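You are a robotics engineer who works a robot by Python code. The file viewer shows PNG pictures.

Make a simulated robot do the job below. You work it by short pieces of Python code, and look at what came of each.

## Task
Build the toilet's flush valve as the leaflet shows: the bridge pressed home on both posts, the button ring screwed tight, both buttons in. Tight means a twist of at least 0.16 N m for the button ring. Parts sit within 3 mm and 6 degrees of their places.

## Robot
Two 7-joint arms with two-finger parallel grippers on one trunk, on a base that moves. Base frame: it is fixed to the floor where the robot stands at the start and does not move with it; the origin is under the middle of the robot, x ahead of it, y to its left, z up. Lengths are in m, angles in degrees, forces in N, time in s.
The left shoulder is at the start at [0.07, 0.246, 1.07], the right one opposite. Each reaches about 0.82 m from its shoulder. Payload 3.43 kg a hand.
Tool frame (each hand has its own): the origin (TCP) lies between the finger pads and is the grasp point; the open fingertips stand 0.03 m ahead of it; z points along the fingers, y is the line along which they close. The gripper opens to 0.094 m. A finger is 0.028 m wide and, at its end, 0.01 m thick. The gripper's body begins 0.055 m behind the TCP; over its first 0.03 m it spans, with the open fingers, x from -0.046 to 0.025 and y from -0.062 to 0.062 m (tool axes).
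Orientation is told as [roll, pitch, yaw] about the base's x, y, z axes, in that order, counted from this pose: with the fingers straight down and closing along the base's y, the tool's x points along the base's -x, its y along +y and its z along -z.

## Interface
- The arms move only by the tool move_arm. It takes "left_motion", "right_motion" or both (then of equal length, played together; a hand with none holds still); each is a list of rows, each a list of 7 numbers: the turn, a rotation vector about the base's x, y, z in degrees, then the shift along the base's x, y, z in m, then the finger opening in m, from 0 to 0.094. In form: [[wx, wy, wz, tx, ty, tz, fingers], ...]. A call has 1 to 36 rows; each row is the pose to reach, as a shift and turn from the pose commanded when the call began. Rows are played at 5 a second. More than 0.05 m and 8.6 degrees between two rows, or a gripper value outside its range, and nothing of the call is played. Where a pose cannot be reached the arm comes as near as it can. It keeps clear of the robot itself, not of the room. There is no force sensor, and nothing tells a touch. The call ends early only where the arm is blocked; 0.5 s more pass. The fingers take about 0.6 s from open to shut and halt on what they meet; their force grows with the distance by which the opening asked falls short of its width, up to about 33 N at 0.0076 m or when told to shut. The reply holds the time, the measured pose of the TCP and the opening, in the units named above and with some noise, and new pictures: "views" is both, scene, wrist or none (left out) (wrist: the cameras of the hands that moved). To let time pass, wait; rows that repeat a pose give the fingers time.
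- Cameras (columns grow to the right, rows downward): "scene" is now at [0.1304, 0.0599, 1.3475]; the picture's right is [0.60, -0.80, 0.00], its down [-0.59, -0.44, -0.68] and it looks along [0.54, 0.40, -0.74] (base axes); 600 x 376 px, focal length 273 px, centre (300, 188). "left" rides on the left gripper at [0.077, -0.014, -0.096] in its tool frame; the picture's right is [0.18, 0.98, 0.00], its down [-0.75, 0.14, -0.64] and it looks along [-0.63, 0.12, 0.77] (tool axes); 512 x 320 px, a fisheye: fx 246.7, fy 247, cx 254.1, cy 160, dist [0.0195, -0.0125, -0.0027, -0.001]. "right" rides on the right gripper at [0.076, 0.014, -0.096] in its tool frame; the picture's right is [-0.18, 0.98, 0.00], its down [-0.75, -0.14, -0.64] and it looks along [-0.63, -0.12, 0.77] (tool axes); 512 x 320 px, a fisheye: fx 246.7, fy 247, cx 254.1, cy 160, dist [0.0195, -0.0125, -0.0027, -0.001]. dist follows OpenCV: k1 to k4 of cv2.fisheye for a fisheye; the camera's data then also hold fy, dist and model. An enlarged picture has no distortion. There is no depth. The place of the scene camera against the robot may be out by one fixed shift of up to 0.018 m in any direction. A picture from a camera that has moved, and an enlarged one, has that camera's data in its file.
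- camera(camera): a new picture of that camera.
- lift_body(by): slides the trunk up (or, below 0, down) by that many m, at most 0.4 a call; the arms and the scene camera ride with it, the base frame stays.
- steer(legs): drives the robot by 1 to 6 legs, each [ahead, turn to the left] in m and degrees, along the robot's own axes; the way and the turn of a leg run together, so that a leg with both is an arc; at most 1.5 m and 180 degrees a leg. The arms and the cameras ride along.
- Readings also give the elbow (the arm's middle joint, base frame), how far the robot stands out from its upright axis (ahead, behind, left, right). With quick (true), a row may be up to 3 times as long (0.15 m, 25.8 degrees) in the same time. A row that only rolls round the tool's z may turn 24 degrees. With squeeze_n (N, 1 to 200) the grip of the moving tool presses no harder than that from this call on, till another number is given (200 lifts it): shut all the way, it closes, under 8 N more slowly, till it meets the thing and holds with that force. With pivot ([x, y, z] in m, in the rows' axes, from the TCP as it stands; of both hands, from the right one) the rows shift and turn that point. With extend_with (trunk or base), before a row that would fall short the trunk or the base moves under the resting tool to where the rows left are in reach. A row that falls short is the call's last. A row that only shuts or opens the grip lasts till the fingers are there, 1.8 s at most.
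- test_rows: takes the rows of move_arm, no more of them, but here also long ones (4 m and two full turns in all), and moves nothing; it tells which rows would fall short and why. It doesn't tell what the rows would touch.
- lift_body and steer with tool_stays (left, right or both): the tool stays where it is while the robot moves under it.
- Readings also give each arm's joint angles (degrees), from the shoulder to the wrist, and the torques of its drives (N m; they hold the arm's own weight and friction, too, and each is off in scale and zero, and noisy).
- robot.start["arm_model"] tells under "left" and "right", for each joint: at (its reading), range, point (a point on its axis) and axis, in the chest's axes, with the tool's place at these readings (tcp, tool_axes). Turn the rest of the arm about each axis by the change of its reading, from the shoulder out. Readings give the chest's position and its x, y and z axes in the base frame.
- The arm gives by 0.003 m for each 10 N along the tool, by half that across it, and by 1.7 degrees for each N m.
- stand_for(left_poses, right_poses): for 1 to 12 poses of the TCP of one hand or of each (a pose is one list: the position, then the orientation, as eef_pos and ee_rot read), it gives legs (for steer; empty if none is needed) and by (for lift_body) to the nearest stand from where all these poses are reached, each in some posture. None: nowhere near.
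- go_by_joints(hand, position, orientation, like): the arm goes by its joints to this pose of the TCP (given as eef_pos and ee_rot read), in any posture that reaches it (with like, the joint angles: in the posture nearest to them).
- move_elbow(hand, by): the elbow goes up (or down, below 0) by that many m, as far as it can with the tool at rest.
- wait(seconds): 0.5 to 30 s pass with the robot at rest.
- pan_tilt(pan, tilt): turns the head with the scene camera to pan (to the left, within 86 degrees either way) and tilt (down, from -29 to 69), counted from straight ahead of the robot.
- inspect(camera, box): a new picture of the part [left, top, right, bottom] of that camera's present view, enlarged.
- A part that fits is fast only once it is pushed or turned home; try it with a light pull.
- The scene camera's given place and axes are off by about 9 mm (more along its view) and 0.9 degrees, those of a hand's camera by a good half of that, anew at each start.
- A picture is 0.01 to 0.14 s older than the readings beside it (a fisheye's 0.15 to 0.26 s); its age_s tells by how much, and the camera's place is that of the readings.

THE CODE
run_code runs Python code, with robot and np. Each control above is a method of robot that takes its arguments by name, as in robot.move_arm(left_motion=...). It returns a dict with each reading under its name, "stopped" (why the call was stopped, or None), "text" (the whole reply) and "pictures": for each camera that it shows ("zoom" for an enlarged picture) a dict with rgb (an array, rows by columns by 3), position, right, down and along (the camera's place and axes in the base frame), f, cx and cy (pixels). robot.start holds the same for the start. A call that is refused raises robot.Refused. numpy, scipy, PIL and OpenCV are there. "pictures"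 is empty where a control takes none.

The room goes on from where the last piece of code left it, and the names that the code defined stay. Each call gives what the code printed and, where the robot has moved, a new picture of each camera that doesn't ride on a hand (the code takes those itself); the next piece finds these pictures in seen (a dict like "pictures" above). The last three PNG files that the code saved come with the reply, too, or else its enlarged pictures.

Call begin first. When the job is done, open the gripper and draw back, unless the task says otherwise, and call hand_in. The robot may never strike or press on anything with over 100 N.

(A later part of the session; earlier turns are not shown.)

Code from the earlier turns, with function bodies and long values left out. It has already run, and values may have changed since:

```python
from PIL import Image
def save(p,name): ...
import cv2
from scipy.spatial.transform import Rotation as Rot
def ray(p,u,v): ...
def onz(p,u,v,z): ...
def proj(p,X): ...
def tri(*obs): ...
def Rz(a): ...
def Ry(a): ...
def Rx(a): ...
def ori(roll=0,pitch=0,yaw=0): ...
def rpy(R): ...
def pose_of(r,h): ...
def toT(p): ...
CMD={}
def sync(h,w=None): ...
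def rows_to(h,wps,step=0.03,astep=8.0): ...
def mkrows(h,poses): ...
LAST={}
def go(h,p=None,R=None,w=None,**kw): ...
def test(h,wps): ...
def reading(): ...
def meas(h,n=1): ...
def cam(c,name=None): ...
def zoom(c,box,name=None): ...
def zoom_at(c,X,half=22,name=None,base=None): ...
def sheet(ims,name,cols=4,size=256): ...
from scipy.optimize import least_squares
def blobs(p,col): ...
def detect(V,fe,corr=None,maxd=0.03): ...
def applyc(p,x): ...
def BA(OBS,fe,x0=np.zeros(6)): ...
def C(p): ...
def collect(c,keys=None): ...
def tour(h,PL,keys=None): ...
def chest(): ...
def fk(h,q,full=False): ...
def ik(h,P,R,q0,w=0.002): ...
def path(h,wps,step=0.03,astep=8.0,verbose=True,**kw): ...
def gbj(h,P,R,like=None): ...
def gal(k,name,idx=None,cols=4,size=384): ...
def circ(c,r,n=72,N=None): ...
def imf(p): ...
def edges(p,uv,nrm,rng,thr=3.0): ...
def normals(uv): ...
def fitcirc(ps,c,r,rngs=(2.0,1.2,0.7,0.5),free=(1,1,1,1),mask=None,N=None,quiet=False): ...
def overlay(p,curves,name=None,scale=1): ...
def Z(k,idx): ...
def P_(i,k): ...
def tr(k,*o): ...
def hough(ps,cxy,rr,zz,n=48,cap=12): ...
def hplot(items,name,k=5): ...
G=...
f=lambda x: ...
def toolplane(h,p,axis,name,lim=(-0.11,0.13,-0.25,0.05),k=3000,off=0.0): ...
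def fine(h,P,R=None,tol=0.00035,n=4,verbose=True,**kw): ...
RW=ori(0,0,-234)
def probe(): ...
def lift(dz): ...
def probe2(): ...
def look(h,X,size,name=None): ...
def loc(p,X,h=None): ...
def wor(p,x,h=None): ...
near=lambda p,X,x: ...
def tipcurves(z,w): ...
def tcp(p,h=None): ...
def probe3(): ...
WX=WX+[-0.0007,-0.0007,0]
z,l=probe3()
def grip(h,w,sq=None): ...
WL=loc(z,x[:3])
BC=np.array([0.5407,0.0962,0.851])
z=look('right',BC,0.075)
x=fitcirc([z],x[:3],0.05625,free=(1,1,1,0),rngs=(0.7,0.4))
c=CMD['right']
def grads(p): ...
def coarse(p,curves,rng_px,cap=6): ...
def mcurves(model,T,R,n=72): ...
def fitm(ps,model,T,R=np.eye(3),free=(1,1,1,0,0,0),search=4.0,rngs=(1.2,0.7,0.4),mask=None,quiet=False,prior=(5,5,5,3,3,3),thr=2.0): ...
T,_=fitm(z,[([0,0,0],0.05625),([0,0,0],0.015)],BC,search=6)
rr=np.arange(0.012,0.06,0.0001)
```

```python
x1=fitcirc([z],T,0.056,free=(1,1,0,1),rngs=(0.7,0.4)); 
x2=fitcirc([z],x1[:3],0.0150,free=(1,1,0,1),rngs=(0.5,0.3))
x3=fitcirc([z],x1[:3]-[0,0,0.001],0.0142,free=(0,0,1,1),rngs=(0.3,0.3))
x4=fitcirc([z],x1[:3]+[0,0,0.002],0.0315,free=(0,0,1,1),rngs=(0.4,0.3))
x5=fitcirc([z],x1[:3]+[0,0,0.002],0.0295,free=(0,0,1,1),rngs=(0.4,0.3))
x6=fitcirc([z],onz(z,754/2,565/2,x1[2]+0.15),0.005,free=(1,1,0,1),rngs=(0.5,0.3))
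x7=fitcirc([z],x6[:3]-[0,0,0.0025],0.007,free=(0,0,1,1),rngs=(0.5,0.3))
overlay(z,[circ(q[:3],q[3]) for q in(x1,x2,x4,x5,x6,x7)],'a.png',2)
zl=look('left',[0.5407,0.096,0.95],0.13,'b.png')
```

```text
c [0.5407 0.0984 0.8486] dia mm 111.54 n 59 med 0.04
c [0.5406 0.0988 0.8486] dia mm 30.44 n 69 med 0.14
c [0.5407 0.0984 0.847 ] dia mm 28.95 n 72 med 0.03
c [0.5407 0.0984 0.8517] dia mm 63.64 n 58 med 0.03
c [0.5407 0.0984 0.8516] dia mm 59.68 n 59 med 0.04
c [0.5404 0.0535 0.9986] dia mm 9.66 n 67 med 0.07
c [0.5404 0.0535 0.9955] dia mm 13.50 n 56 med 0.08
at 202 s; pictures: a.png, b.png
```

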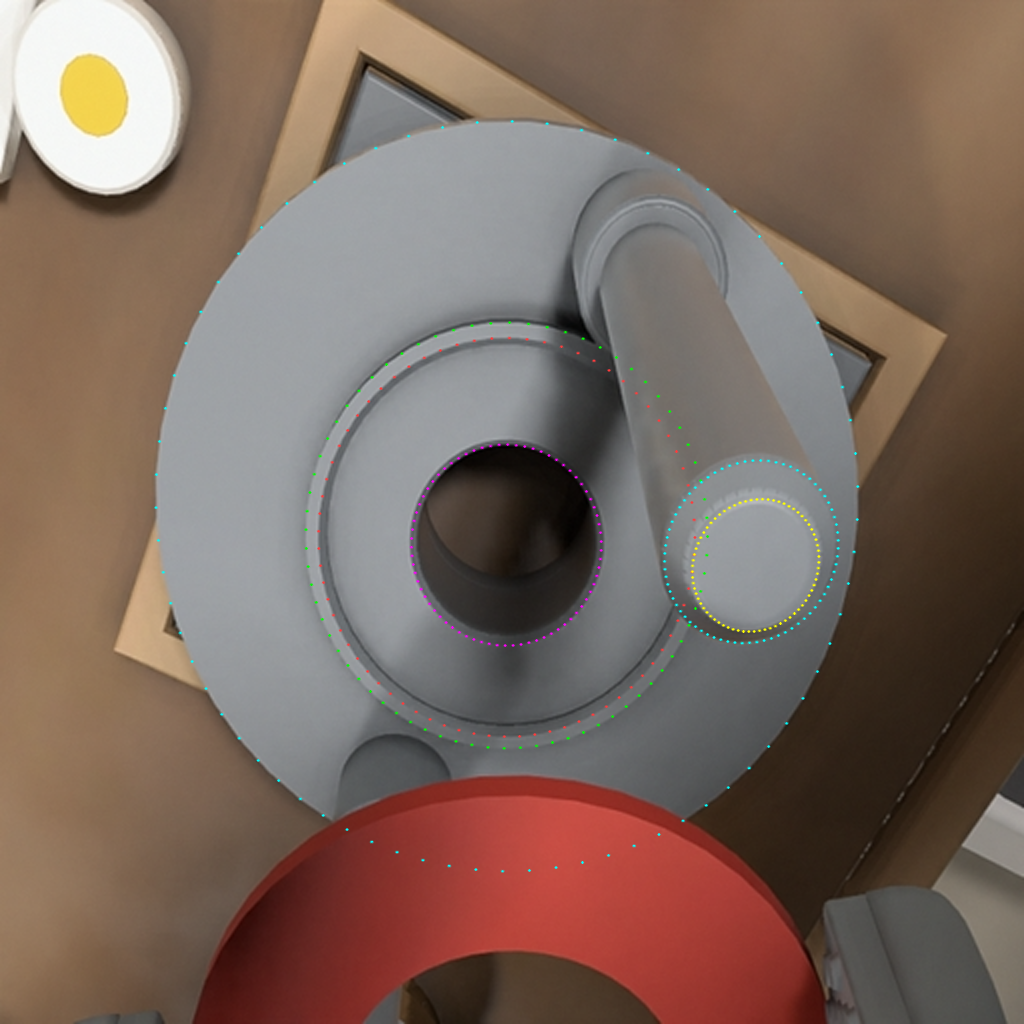

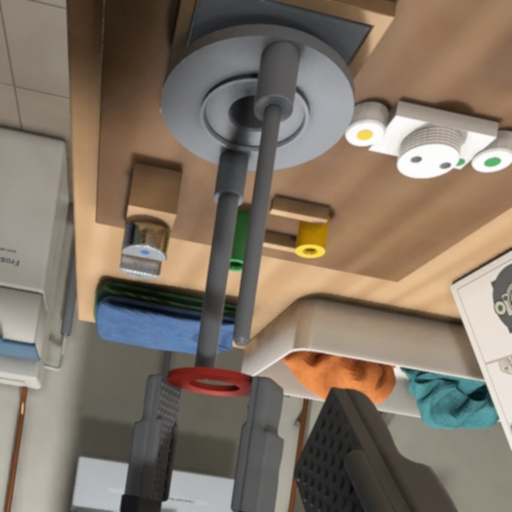

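```python
BASEM=[([0,0,0],0.05577),([0,0,0.003],0.03182),([0,0,0.003],0.02984),([0,0,-0.0016],0.01447)]
def occl(p,X,c,r,Nn=np.array([0,0,1.]),margin=0.002):
    # True where the sight line to X passes through the disc (c,r)
    o=p['position']; d=X-o; t=((c-o)@Nn)/(d@Nn); Y=o+d*t[:,None]; return (np.linalg.norm(Y-c,axis=1)<r+margin)&(t<1)
def seebase(h,name=None,held=None,size=0.07,model=None,search=5):
    reading(); c=CMD[h]; b=C(cam(h)); X0=wor(b,c[1].T@(BCc[h]-c[0])); z=look(h,X0,size)
    mask=None
    if held is not None: mask=lambda p,k,X:~(occl(p,X,wor(p,held[0]),held[1])|occl(p,X,wor(p,held[0]+[0,0,held[2]]),held[1]))
    T,_=fitm(z,model or BASEM,X0,search=search,mask=mask,quiet=True); l=loc(z,T); est=c[0]+c[1]@l
    print('cmd',c[0],'base loc',(l*1000).round(2),'est',est,'tq',LAST['r'][h+'_joint torques'])
    if name: overlay(z,mcurves(model or BASEM,T,np.eye(3)),name,2)
    return z,T,l,est
BCc={'right':np.array([0.5415,0.0965,0.850]),'left':BC.copy()}
HW=(WL,0.02755,0.004)
go('right',[0.5415,0.0965,0.99],step=0.01,verbose=False); z,T,l,est=seebase('right',held=HW)
go('right',[est[0]+0.0003,est[1]+0.0002,0.952],step=0.008,verbose=False); z,T,l,est=seebase('right','a.png',held=HW)
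b=C(cam('right')); overlay(b,[circ(T+[-0.0003,-0.045,0.147],0.007,24),circ(T+[0,0.045,0.147],0.0045,24)],'b.png',2)
zs=C(zoom('scene',[255,180,345,270],'c.png'))
```

```text
cmd [0.5415 0.0965 0.99  ] base loc [ -0.46   1.05 139.18] est [0.5404 0.0963 0.8508] tq [17.1, 3.75, 7.27, -2.28, -0.09, -0.09, -0.07]
cmd [0.5407 0.0965 0.952 ] base loc [ -0.32   1.44 101.34] est [0.5393 0.0959 0.8507] tq [17.09, 3.41, 7.27, -1.86, -0.02, -0.03, -0.03]
at 206 s; pictures: scene, a.png, b.png, c.png
```

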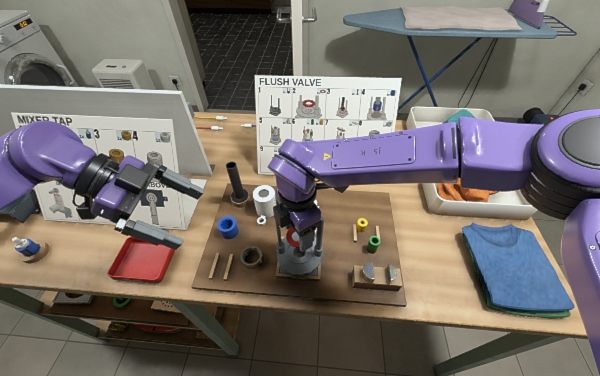

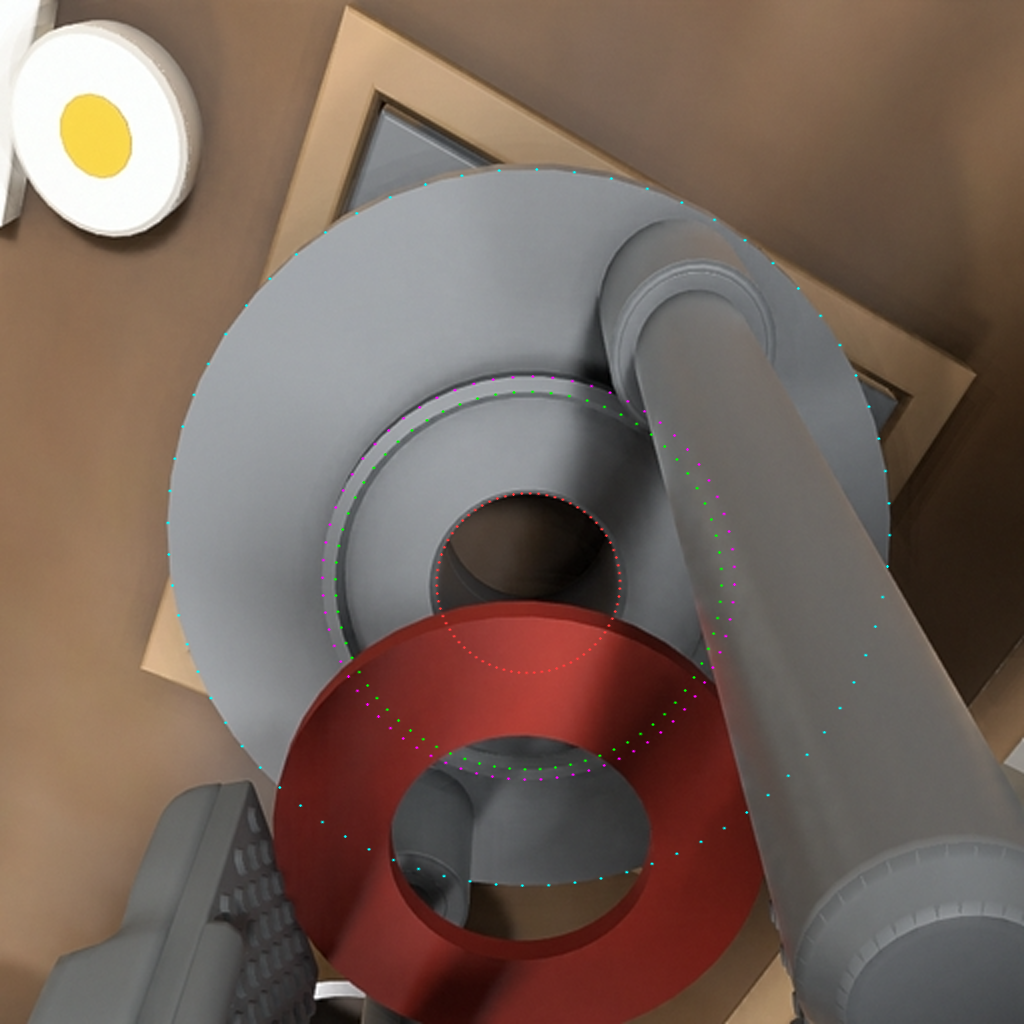

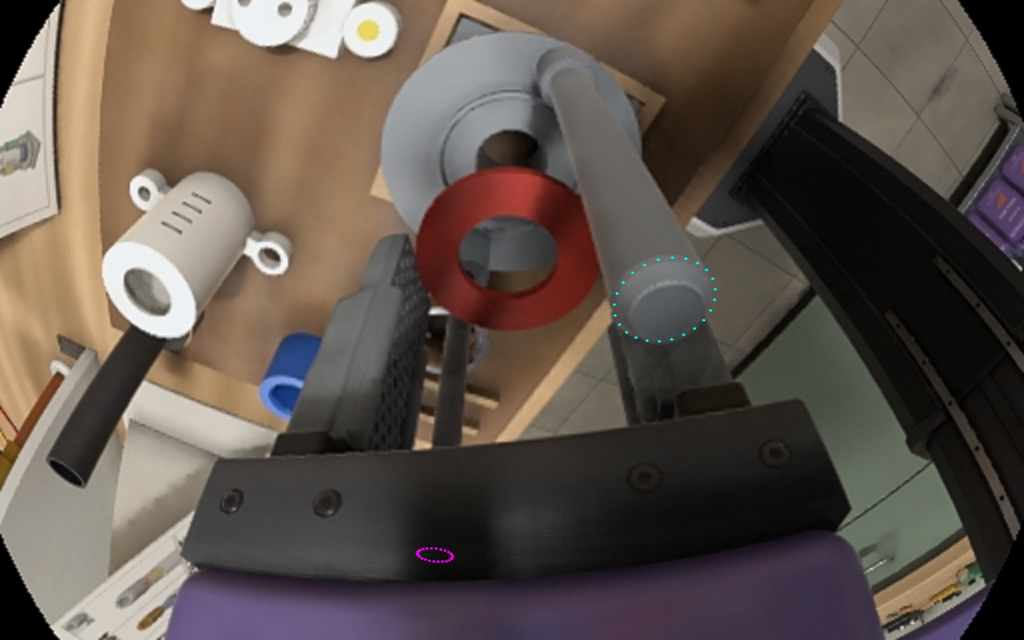

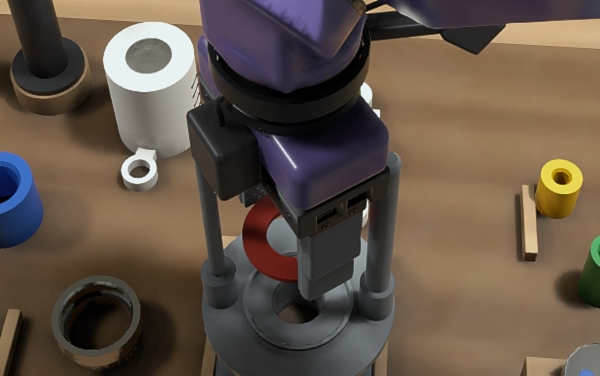

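```python
BCc['right']=np.array([0.5397,0.0960,0.8507])
for zc in (0.948,0.945,0.942,0.939,0.936,0.933):
    go('right',[0.5398,0.0961,zc],step=0.003,verbose=False); z,T,l,est=seebase('right',held=HW)
    if est[2]<0.8507-0.0011: print('held up'); break
zl=look('left',[0.5407,0.12,0.99],0.06); save({'rgb':zl['rgb'][::-1,::-1]},'a.png')
b=C(cam('right','b.png'))
```

```text
cmd [0.5398 0.0961 0.948 ] base loc [-0.38  0.7  97.5 ] est [0.539  0.096  0.8505] tq [16.85, 2.45, 7.16, -1.7, -0.05, -0.03, -0.03]
cmd [0.5398 0.0961 0.945 ] base loc [-1.1   0.29 94.33] est [0.5389 0.0968 0.8507] tq [16.89, 2.6, 7.22, -1.76, -0.1, -0.02, -0.08]
cmd [0.5398 0.0961 0.942 ] base loc [-0.6   0.17 91.22] est [0.5393 0.0965 0.8508] tq [17.21, 3.33, 7.12, -1.62, -0.07, -0.09, -0.03]
cmd [0.5398 0.0961 0.939 ] base loc [-0.63  0.42 88.07] est [0.5391 0.0964 0.8509] tq [17.12, 2.71, 7.32, -1.69, -0.04, -0.04, -0.05]
cmd [0.5398 0.0961 0.936 ] base loc [-1.25  0.31 85.06] est [0.5388 0.0969 0.8509] tq [16.78, 2.47, 7.05, -1.59, -0.07, -0.04, -0.01]
cmd [0.5398 0.0961 0.933 ] base loc [-0.51 -0.16 82.65] est [0.5396 0.0966 0.8503] tq [16.71, 2.97, 6.98, -1.72, -0.06, -0.09, -0.01]
at 213 s; pictures: scene, a.png, b.png
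```

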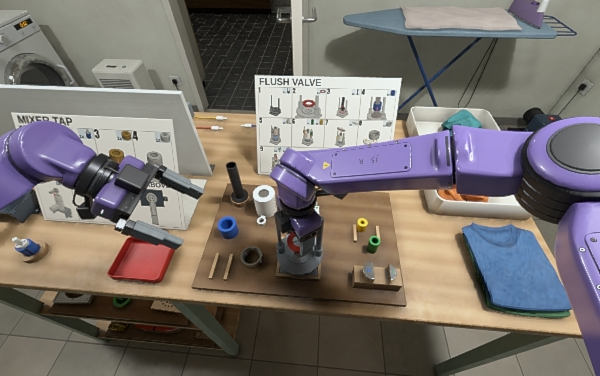

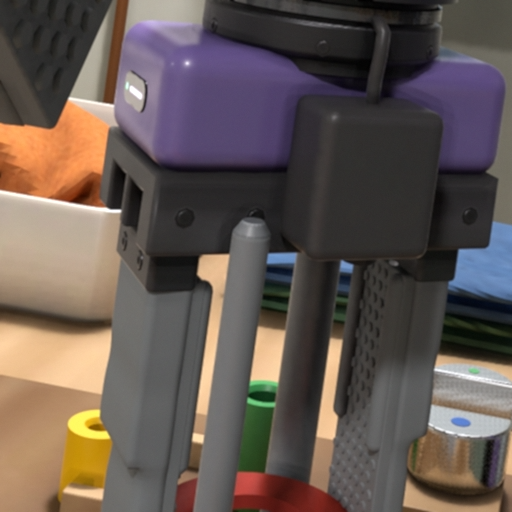

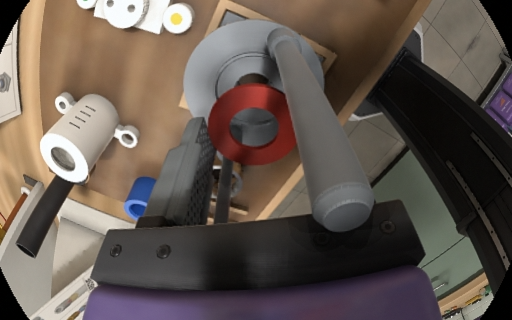

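```python
BCc['right']=np.array([0.5392,0.0966,0.8507])
for zc in (0.928,0.923,0.918,0.913,0.908,0.903,0.898,0.895,0.892,0.889,0.886):
    go('right',[0.5396,0.0966,zc],step=0.003,verbose=False); z,T,l,est=seebase('right',held=HW,search=3)
    if est[2]<0.8507-0.0012: print('held up'); break
overlay(z,mcurves(BASEM,T,np.eye(3)),'b.png',2)
zl=look('left',[0.5407,0.10,0.93],0.11); save({'rgb':zl['rgb'][::-1,::-1]},'a.png')
```

```text
cmd [0.5396 0.0966 0.928 ] base loc [ 0.19 -0.48 78.32] est [0.5401 0.0967 0.8497] tq [17.31, 2.85, 6.96, -1.82, -0.09, -0.06, -0.02]
cmd [0.5396 0.0966 0.923 ] base loc [-0.34 -0.21 73.18] est [0.5396 0.097  0.8498] tq [17.29, 2.33, 7.04, -1.39, -0.07, -0.06, -0.04]
cmd [0.5396 0.0966 0.918 ] base loc [-0.14  0.22 68.05] est [0.5393 0.0966 0.85  ] tq [17.4, 2.28, 7.34, -1.28, -0.03, -0.06, -0.04]
cmd [0.5396 0.0966 0.913 ] base loc [-0.16 -0.48 62.25] est [0.5399 0.097  0.8507] tq [16.88, 2.79, 6.91, -1.6, -0.04, 0.0, -0.07]
cmd [0.5396 0.0966 0.908 ] base loc [-0.61  0.63 58.08] est [0.5387 0.0967 0.8499] tq [17.49, 2.29, 6.95, -1.21, -0.08, -0.07, -0.04]
cmd [0.5396 0.0966 0.903 ] base loc [ 0.02 -0.02 53.06] est [0.5396 0.0966 0.8499] tq [16.88, 2.74, 6.94, -1.54, -0.13, -0.12, -0.07]
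cmd [0.5396 0.0966 0.898 ] base loc [-0.49  0.31 47.88] est [0.5391 0.0968 0.8501] tq [17.42, 2.11, 7.12, -1.21, -0.04, -0.05, 0.03]
cmd [0.5396 0.0966 0.895 ] base loc [-0.42  0.68 44.9 ] est [0.5388 0.0965 0.8501] tq [17.05, 2.24, 7.03, -0.83, -0.05, -0.07, 0.0]
cmd [0.5396 0.0966 0.892 ] base loc [-0.51 -0.32 41.59] est [0.5396 0.0972 0.8504] tq [17.16, 2.5, 7.29, -1.33, -0.08, -0.05, -0.06]
cmd [0.5396 0.0966 0.889 ] base loc [-0.44 -0.07 38.38] est [0.5394 0.097  0.8506] tq [16.95, 2.7, 7.02, -1.28, -0.05, -0.03, -0.06]
cmd [0.5396 0.0966 0.886 ] base loc [-0.39  0.14 35.31] est [0.5393 0.0968 0.8507] tq [17.08, 2.56, 7.3, -0.86, -0.08, -0.01, -0.05]
at 228 s; pictures: scene, b.png, a.png
```

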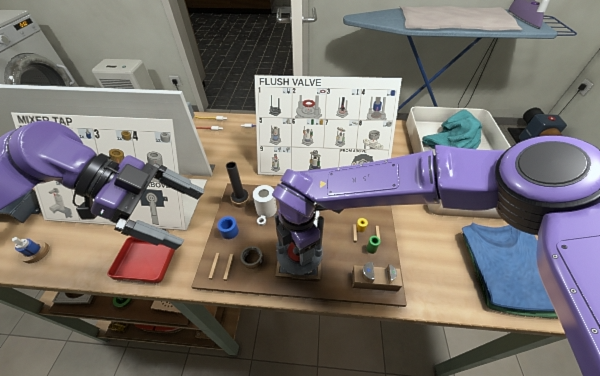

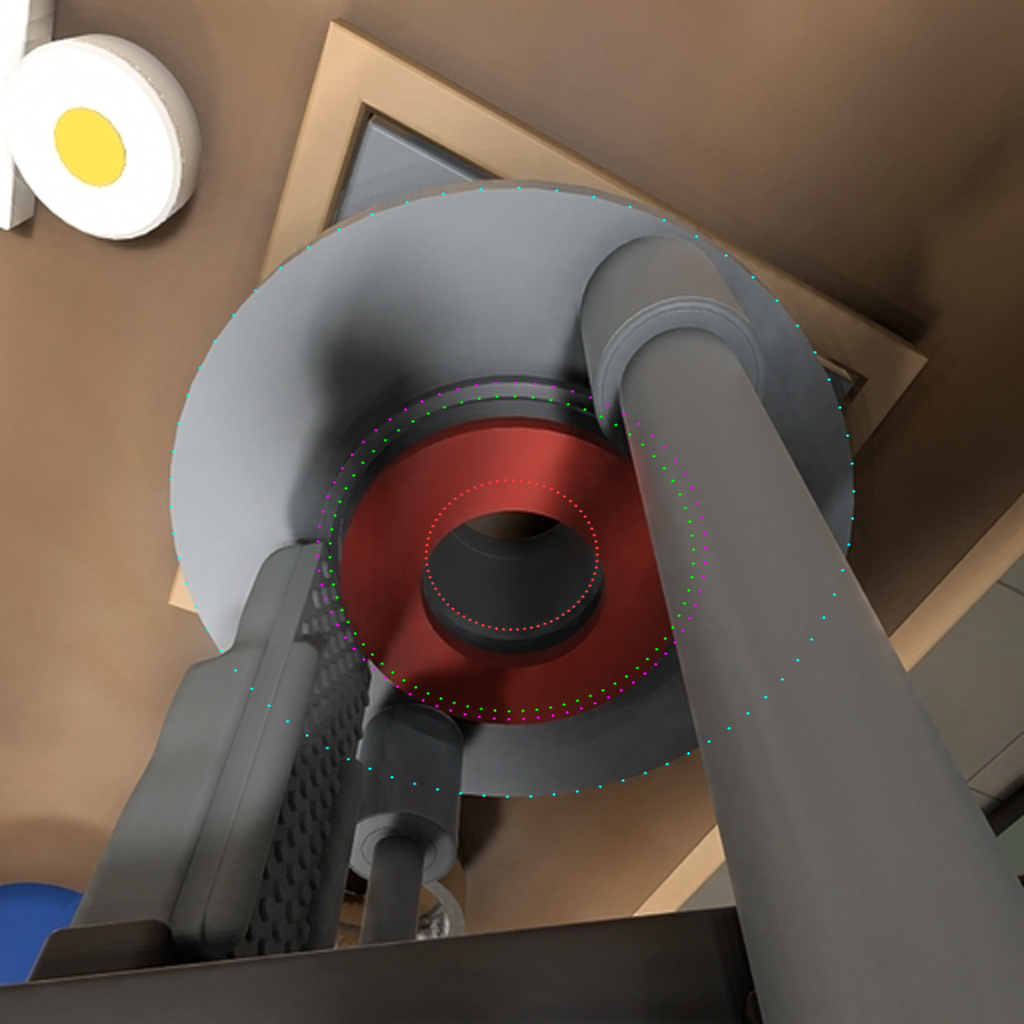

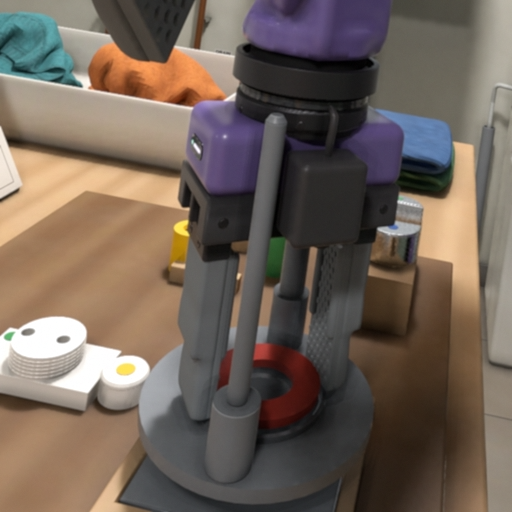

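```python
go('right',[0.5396,0.0966,0.8833],step=0.002,verbose=False); z,T,l,est=seebase('right',held=HW,search=3)
if np.linalg.norm((l-WL)[:2])<0.0012:
    grip('right',0.061)
    go('right',[0.5396,0.0966,0.90],step=0.004,verbose=False); z,T,l,est=seebase('right',search=3,model=BASEM[:2])
    Tw,_=fitm(z,[([0,0,0],0.02755),([0,0,0],0.01474)],T+[0,0,0.004],search=3); print('washer vs seat mm',(Tw-T)*1000)
    overlay(z,mcurves(BASEM[:2],T,np.eye(3))+mcurves([([0,0,0],0.02755),([0,0,0],0.01474)],Tw,np.eye(3)),'a.png',2)
```

```text
cmd [0.5396 0.0966 0.8833] base loc [ 0.09 -0.37 33.42] est [0.54   0.0967 0.8499] tq [16.43, 1.51, 6.78, -0.39, 0.1, -0.02, -0.02]
right width 0.0608
cmd [0.5396 0.0966 0.9   ] base loc [-0.31  0.02 49.77] est [0.5394 0.0968 0.8502] tq [16.99, 2.39, 6.98, -1.38, -0.16, -0.07, -0.06]
fit d [-0.7  -0.24  1.66  0.    0.    0.  ] n [67, 72] med 0.033
washer vs seat mm [-0.7037 -0.2392  5.6562]
at 233 s; pictures: scene, a.png
```

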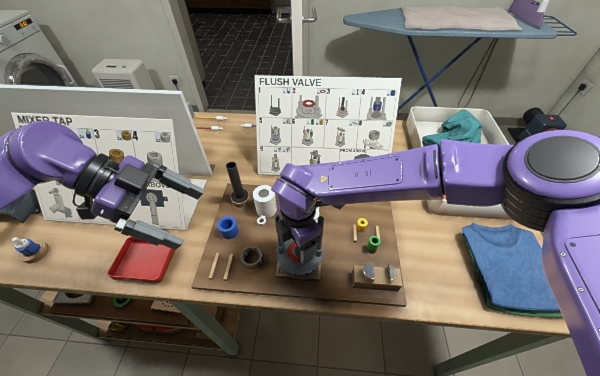

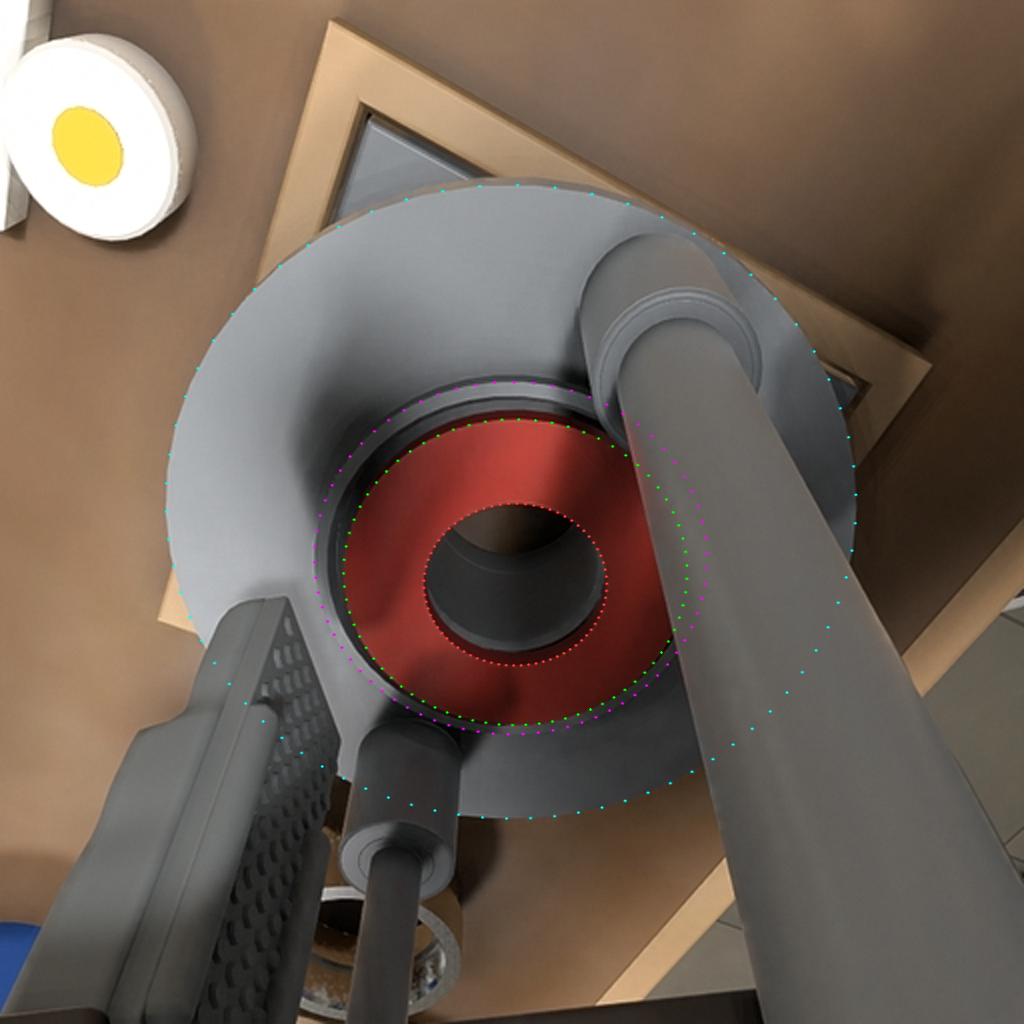

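```python
go('right',[0.5396,0.0966,1.06],step=0.008)
go('right',[0.50,-0.12,1.10],ori(0,0,-270),0.094)
reading()
zl=look('left',[0.5407,0.096,0.86],0.06); save({'rgb':zl['rgb'][::-1,::-1]},'a.png')
zs=C(zoom('scene',[265,225,335,285],'b.png'))
zt=look('left',[0.7092,0.2885,0.88],0.1) if False else None
```

```text
right at [0.5389 0.0981 1.0598] rpy [  0.   -0.2 126.1] w 0.0606 err mm [-0.7  1.5 -0.2] J [116.5, 8.8, 72.1, 91.5, 89.3, 92.0, 101.7]
right at [ 0.4996 -0.1211  1.0994] rpy [-0.1 -0.4 90. ] w 0.0933 err mm [-0.4 -1.1 -0.6] J [132.0, 51.1, 63.2, 122.2, 84.5, 99.9, 122.5]
at 240 s; pictures: scene, a.png, b.png
```

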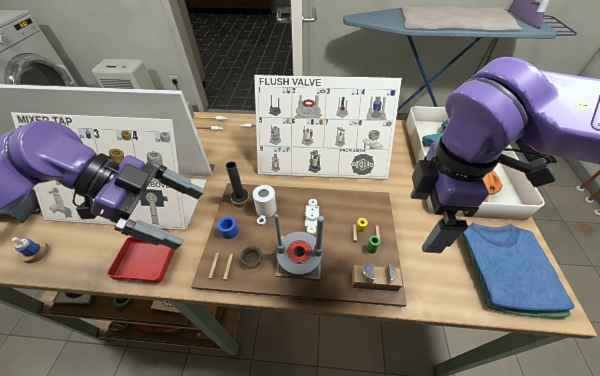

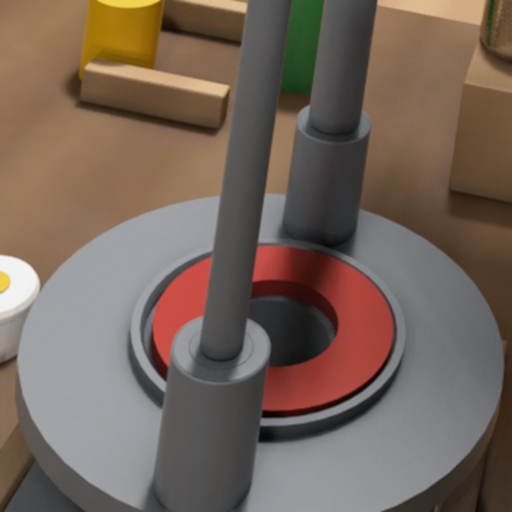

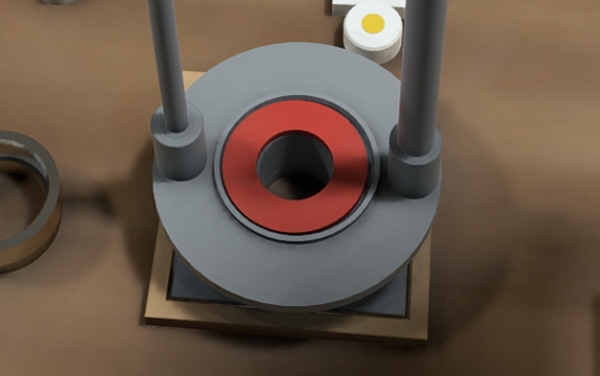

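```python
RL=ori(0,0,180)
path('left',[([0.50,0.28,1.12],ori(0,0,240),None),([0.62,0.28,1.10],RL,0.05),([0.7092,0.2885,1.06],RL,0.05)],step=0.02,astep=6)
def see(h,model,Xc,size,name=None,mask=None,search=5,free=(1,1,1,0,0,0),R=np.eye(3),quiet=False,Xlook=None,rngs=(1.2,0.7,0.4)):
    # Xc: guess in the frame of commanded poses
    reading(); c=CMD[h]; b=C(cam(h)); X0=wor(b,c[1].T@(np.array(Xc)-c[0]))
    z=look(h,X0 if Xlook is None else X0+Xlook,size)
    T,Rm=fitm(z,model,X0,R=R,search=search,mask=mask,quiet=quiet,free=free,rngs=rngs); l=loc(z,T); est=c[0]+c[1]@l
    print('cmd',c[0],'loc',(l*1000).round(2),'est',est,'tq',LAST['r'][h+'_joint torques'])
    if name: overlay(z,mcurves(model,T,Rm),name,2)
    return z,T,l,est
TUBETOP=[([0,0,0],0.01375),([0,0,0],0.01125)]
z,T,l,est=see('left',TUBETOP,G['tube'],0.05,Xlook=[0,0,-0.04],free=(1,1,0,0,0,0))
x1=fitcirc([z],T,0.01375,free=(1,1,0,1),rngs=(0.5,0.3)); x2=fitcirc([z],T,0.01125,free=(1,1,0,1),rngs=(0.5,0.3))
hplot([('flange',[z],T[:2],0.03,0.82,0.86)],'b.png',6)
overlay(z,mcurves(TUBETOP+[([0,0,-0.122],0.024),([0,0,-0.125],0.026)],T,np.eye(3)),'a.png',2)
```

```text
left at [0.7091 0.286  1.0587] rpy [  0.4   0.  180. ] w 0.0499 err mm [-0.1 -2.5 -1.3] J [116.8, 32.2, 55.3, 70.7, 89.3, 96.1, 0.3]
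fit d [-0.34  2.39  0.    0.    0.    0.  ] n [36, 43] med 0.090
cmd [0.7092 0.2885 1.06  ] loc [-0.36 -2.38 96.48] est [0.7088 0.2909 0.9635] tq [19.24, -0.41, 6.7, -3.81, 0.06, 0.04, 0.09]
c [0.7089 0.2891 0.9619] dia mm 28.25 n 71 med 0.02
c [0.7088 0.2891 0.9619] dia mm 23.11 n 72 med 0.02
flange ['d54.5 z0.8335 s7.2', 'd51.5 z0.8360 s6.6', 'd50.0 z0.8395 s6.5', 'd29.0 z0.8420 s3.2', 'd59.0 z0.8380 s2.2', 'd35.5 z0.8600 s1.2']
at 246 s; pictures: scene, b.png, a.png
```

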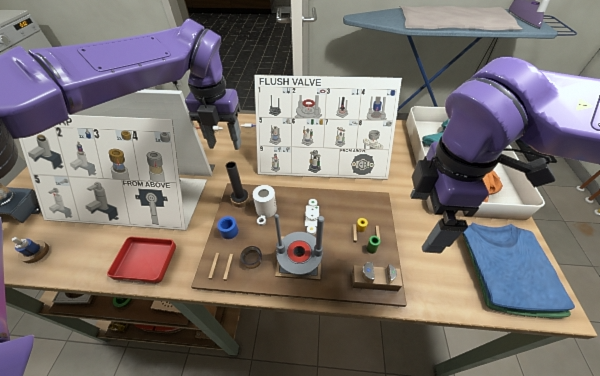

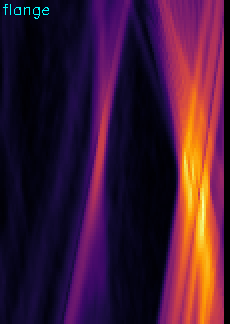

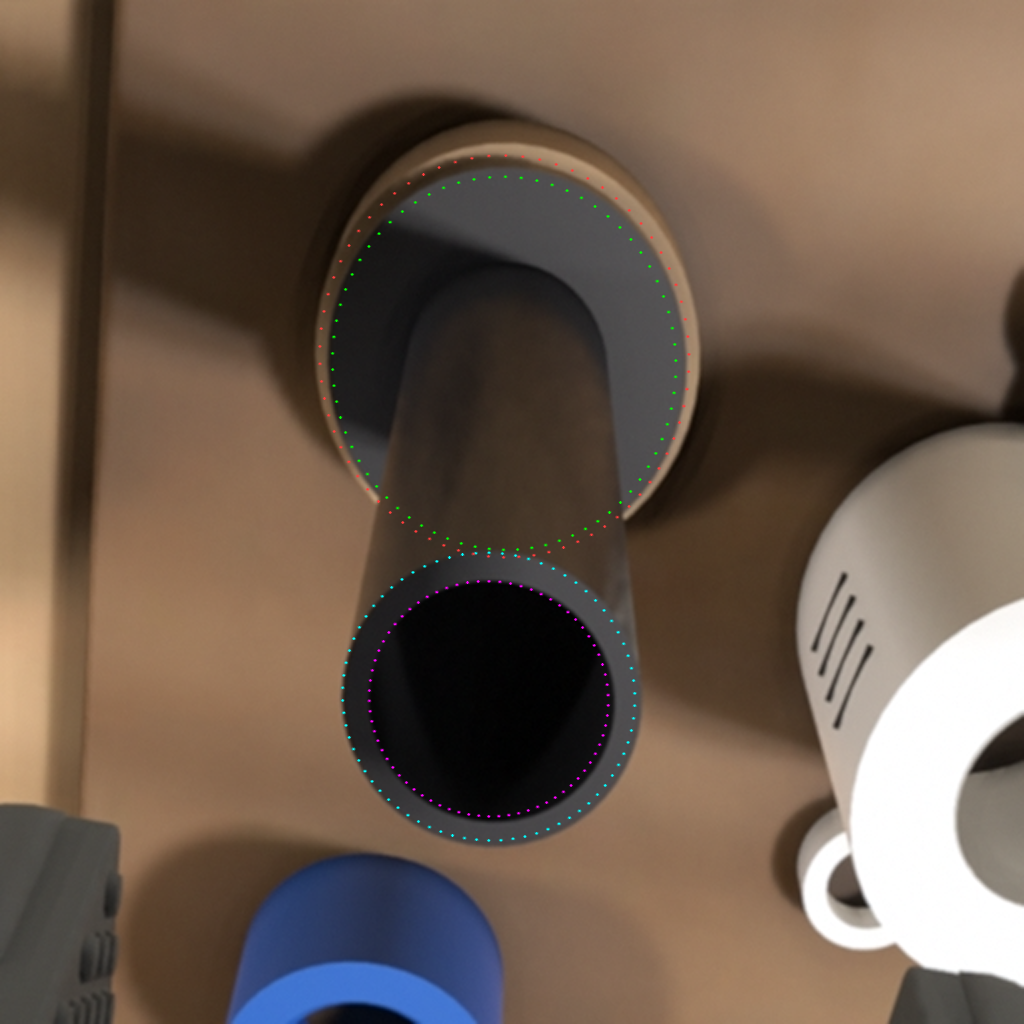

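```python
TUBETOP=[([0,0,0],0.01405),([0,0,0],0.0115)]
TT=np.array([0.7088,0.2909,0.9645])
go('left',[TT[0],TT[1],1.008],step=0.008,verbose=False)
z,T,l,est=see('left',TUBETOP,TT,0.035,name='a.png')
if np.linalg.norm(est-TT)<0.004:
    TT=est
    go('left',[TT[0],TT[1],TT[2]+0.003],step=0.006,verbose=False)
    z,T,l,est=see('left',TUBETOP,TT,0.035)
    overlay(z,mcurves(TUBETOP,T,np.eye(3))+tipcurves(z,LAST['r']['left_width']),'b.png',2)
```

```text
fit d [ 0.57 -2.62 -0.54  0.    0.    0.  ] n [72, 72] med 0.032
cmd [0.7088 0.2909 1.008 ] loc [ 0.56  2.62 44.06] est [0.7094 0.2883 0.9639] tq [18.94, -1.13, 7.03, -3.7, 0.07, 0.05, 0.1]
fit d [-0.2  -0.6   0.06  0.    0.    0.  ] n [72, 72] med 0.031
cmd [0.7094 0.2883 0.9669] loc [-0.2   0.6   2.94] est [0.7092 0.2877 0.964 ] tq [19.2, -0.44, 6.97, -3.53, 0.05, 0.05, 0.09]
at 251 s; pictures: scene, a.png, b.png
```

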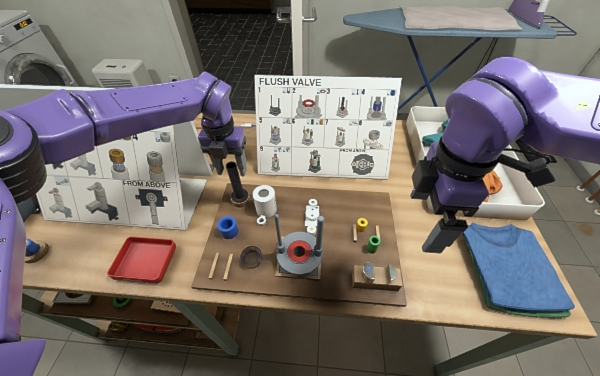

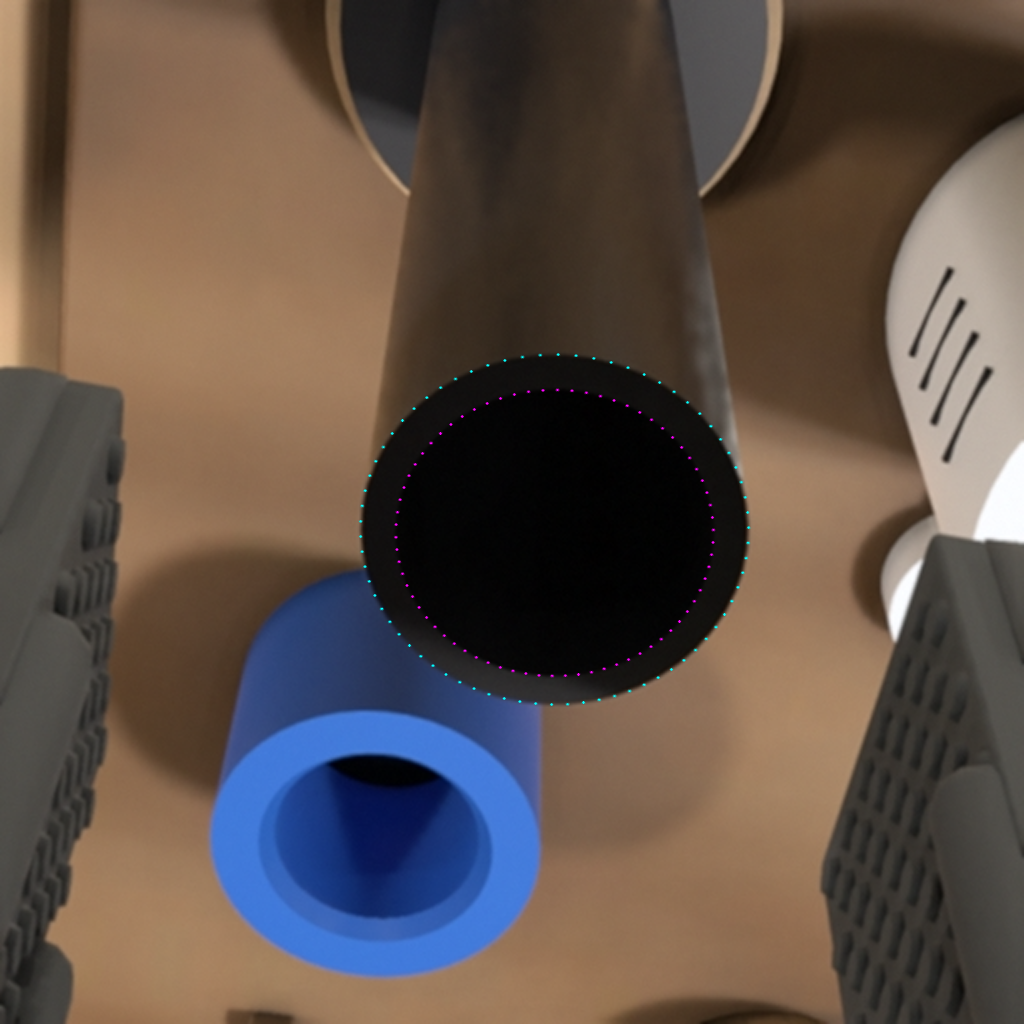

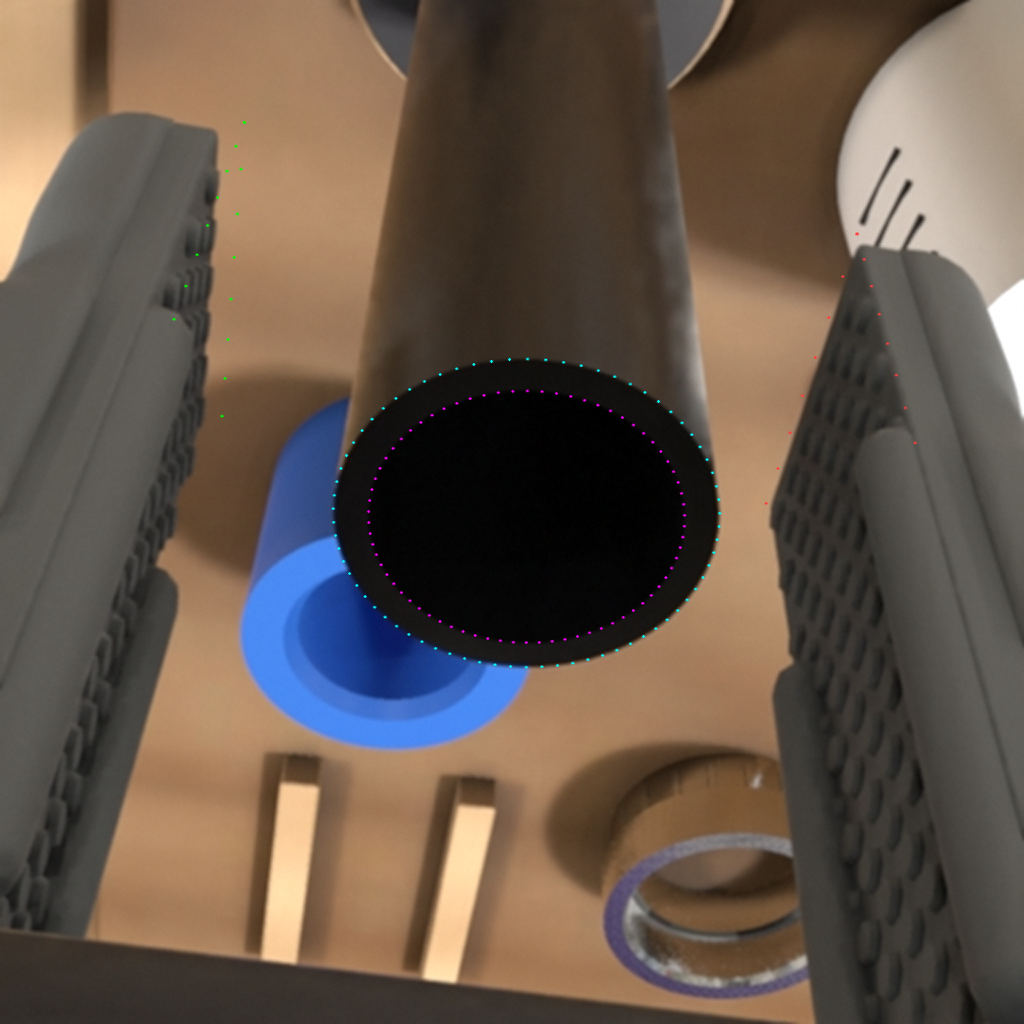

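```python
go('left',[0.7092,0.2868,0.9669],verbose=False)
z,T,l,est=see('left',TUBETOP,[0.7092,0.2877,0.964],0.035)
grip('left',0.034); grip('left',0.0,25)
z,T,l,est=see('left',TUBETOP,[0.7092,0.2877,0.964],0.035)
go('left',CMD['left'][0]+[0,0,0.045],step=0.005); 
z,T,l,est=see('left',TUBETOP,est+[0,0,0.045],0.06,Xlook=[0,0,-0.04]); TL=l
overlay(z,mcurves(TUBETOP+[([0,0,-0.122],0.025)],T,np.eye(3)),'a.png',2)
zs=C(zoom('scene',[200,130,280,215],'b.png'))
```

```text
fit d [ 0.57 -0.34  0.07  0.    0.    0.  ] n [72, 72] med 0.036
cmd [0.7092 0.2868 0.9669] loc [ 0.57 -0.56  2.84] est [0.7098 0.2874 0.9641] tq [19.03, -0.11, 6.91, -3.51, 0.06, 0.02, 0.09]
left width 0.0343
left width 0.0274
fit d [ 0.48 -0.03  0.01  0.    0.    0.  ] n [60, 62] med 0.039
cmd [0.7092 0.2868 0.9669] loc [ 0.48 -0.87  2.89] est [0.7097 0.2877 0.964 ] tq [18.88, -0.52, 6.87, -3.52, 0.04, 0.0, 0.06]
left at [0.7092 0.2862 1.0125] rpy [  0.4   0.1 180. ] w 0.0274 err mm [ 0.  -0.6  0.6] J [112.0, 32.9, 55.6, 71.7, 88.6, 90.4, 3.7]
fit d [-0.11  0.02 -0.23  0.    0.    0.  ] n [60, 50] med 0.056
cmd [0.7092 0.2868 1.0119] loc [ 0.36 -0.88  3.11] est [0.7096 0.2877 1.0088] tq [18.87, -0.61, 6.97, -3.78, 0.08, 0.01, 0.1]
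at 257 s; pictures: scene, a.png, b.png
```

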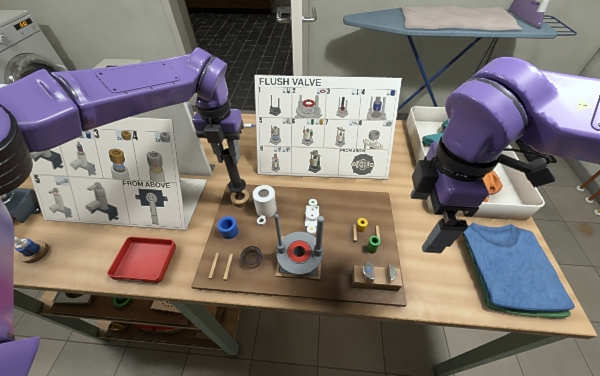

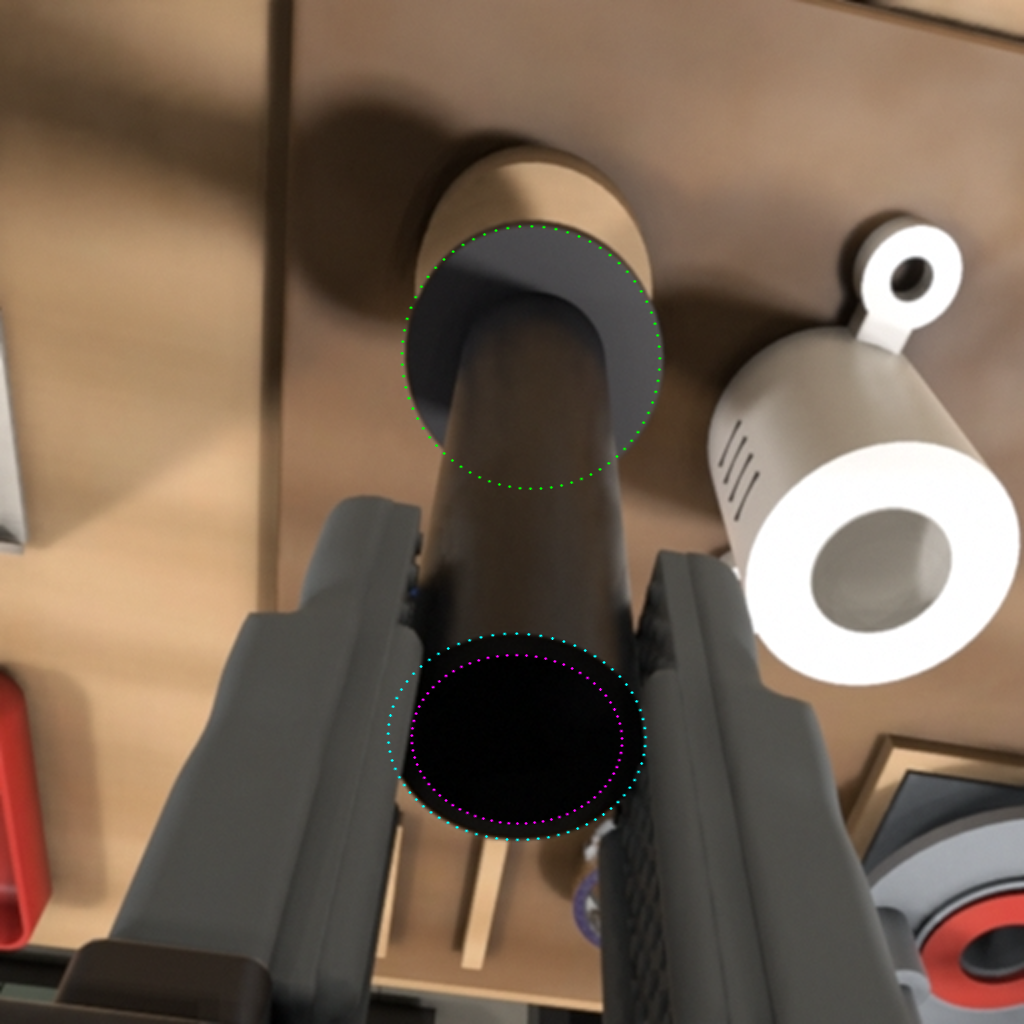

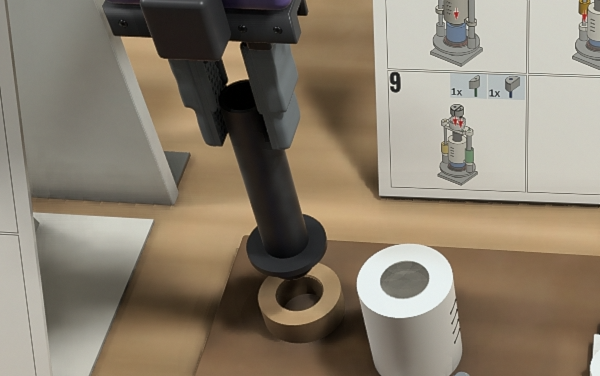

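```python
ROBS=Rx(50)@ori(0,0,-270)
test('right',[([0.50,-0.10,1.05],ROBS,None),([0.50,-0.09,0.98],ROBS,None)])
path('right',[([0.50,-0.10,1.05],ROBS,None),([0.50,-0.09,0.98],ROBS,None)],step=0.02,astep=6)
path('left',[([0.7092,0.2868,1.18],None,None),([0.5405,0.096,1.18],None,None),([0.5405,0.096,1.10],None,None)],step=0.015)
reading()
zr=look('right',[0.5405,0.096,0.965],0.045); save({'rgb':zr['rgb'][::-1,::-1]},'a.png')
b=C(cam('left','b.png')); b=C(cam('right','c.png'))
```

```text
every row is in reach
right at [ 0.4992 -0.0885  0.9783] rpy [  0.1 -50.1  90. ] w 0.0933 err mm [-0.8  1.5 -1.7] J [100.6, 72.9, 62.7, 124.2, 116.9, 47.9, 101.8]
left at [0.54   0.0942 1.0994] rpy [  0.4   0.1 179.9] w 0.0274 err mm [-0.5 -1.8 -0.6] J [125.7, 25.9, 68.0, 104.0, 92.0, 93.9, 40.9]
at 268 s; pictures: scene, a.png, b.png, c.png
```

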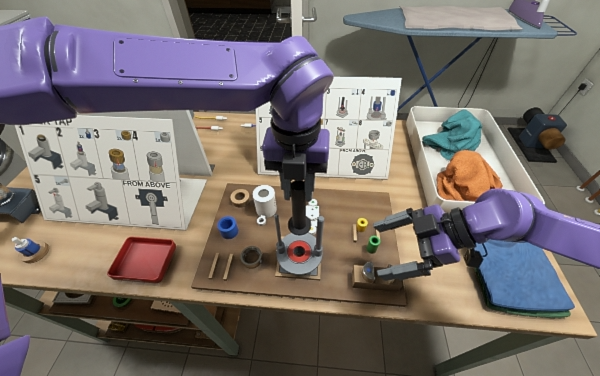

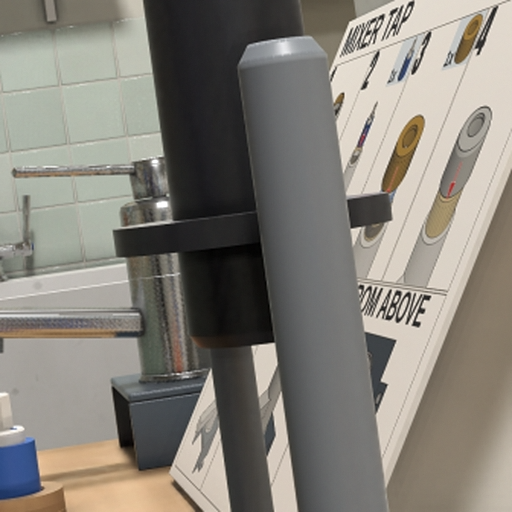

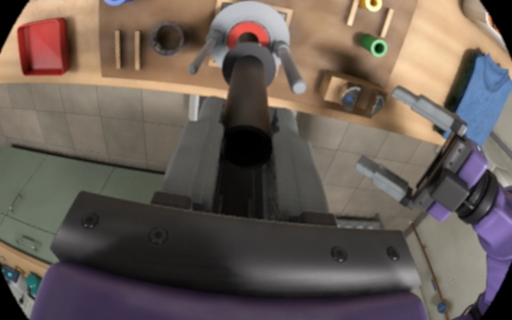

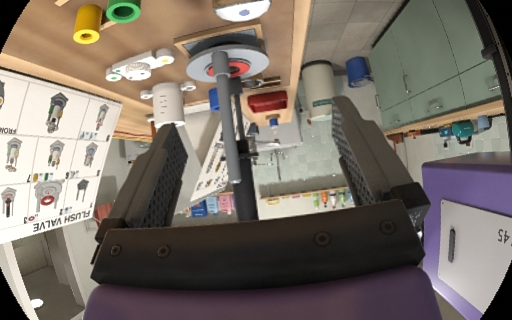

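```python
go('left',[0.5405,0.096,1.012],step=0.008); reading()
b=C(cam('left')); z=look('left',wor(b,[0,0,0.14]),0.065)
def cylmask(p,X,a,b_,r):
    # True where the sight line to X passes within r of segment a-b in front of X
    o=p['position']; out=np.zeros(len(X),bool); d=X-o; L=np.linalg.norm(d,axis=1); d=d/L[:,None]
    for t in np.linspace(0,1,40):
        c=a+(b_-a)*t; s=(c-o)@d.T; out|=(np.linalg.norm(o+d*s[:,None]-c,axis=1)<r)&(s<L)
    return out
top=wor(z,TL)
mk=lambda p,k,X:~cylmask(p,X,top,top-[0,0,0.10],0.0155)
Tf,_=fitm(z,[([0,0,0],0.025)],top-[0,0,0.122],free=(1,1,0,0,0,0),mask=mk)
xf=fitcirc([z],Tf,0.025,free=(1,1,0,1),rngs=(0.5,0.3),mask=lambda p,X,x:mk(p,0,X)); FL=loc(z,xf[:3]); print('flange loc',FL*1000)
mk2=lambda p,k,X:~(cylmask(p,X,top,top-[0,0,0.12],0.0155)|occl(p,X,xf[:3],0.026))
T,_=fitm(z,BASEM[:3],wor(z,CMD['left'][1].T@(BC-CMD['left'][0])),mask=mk2); print('base loc',loc(z,T)*1000,'flange-base',(xf[:3]-T)*1000)
overlay(z,mcurves(BASEM[:3],T,np.eye(3))+[circ(xf[:3],xf[3])],'a.png',2)
zr=look('right',[0.5405,0.096,0.87],0.06)
Tr,_=fitm(zr,BASEM[:2],BC,free=(1,0,1,0,0,0))
im=overlay(zr,mcurves(BASEM[:2]+[([0,0,0.004],0.0147),([0,0,0.015],0.013),([0,0,0.035],0.025)],Tr,np.eye(3)),None,2); Image.fromarray(im[::-1,::-1]).save('b.png')
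```

```text
left at [0.5386 0.0961 1.0108] rpy [  0.4   0.1 180. ] w 0.0273 err mm [-1.9  0.1 -1.2] J [117.0, 25.3, 63.7, 106.9, 86.4, 83.4, 48.8]
fit d [ 0.99 -0.48  0.    0.    0.    0.  ] n [49] med 0.155
c [0.5412 0.0973 0.8853] dia mm 50.25 n 51 med 0.14
flange loc [  0.836   -1.1399 125.1134]
fit d [0.14 2.06 2.51 0.   0.   0.  ] n [52, 39, 35] med 0.047
base loc [  0.3489  -2.2451 158.4694] flange-base [ 0.3915 -0.8966 33.3641]
fit d [ 1.11 -0.16 -0.28  0.    0.    0.  ] n [47, 38] med 0.143
at 272 s; pictures: scene, a.png, b.png
```

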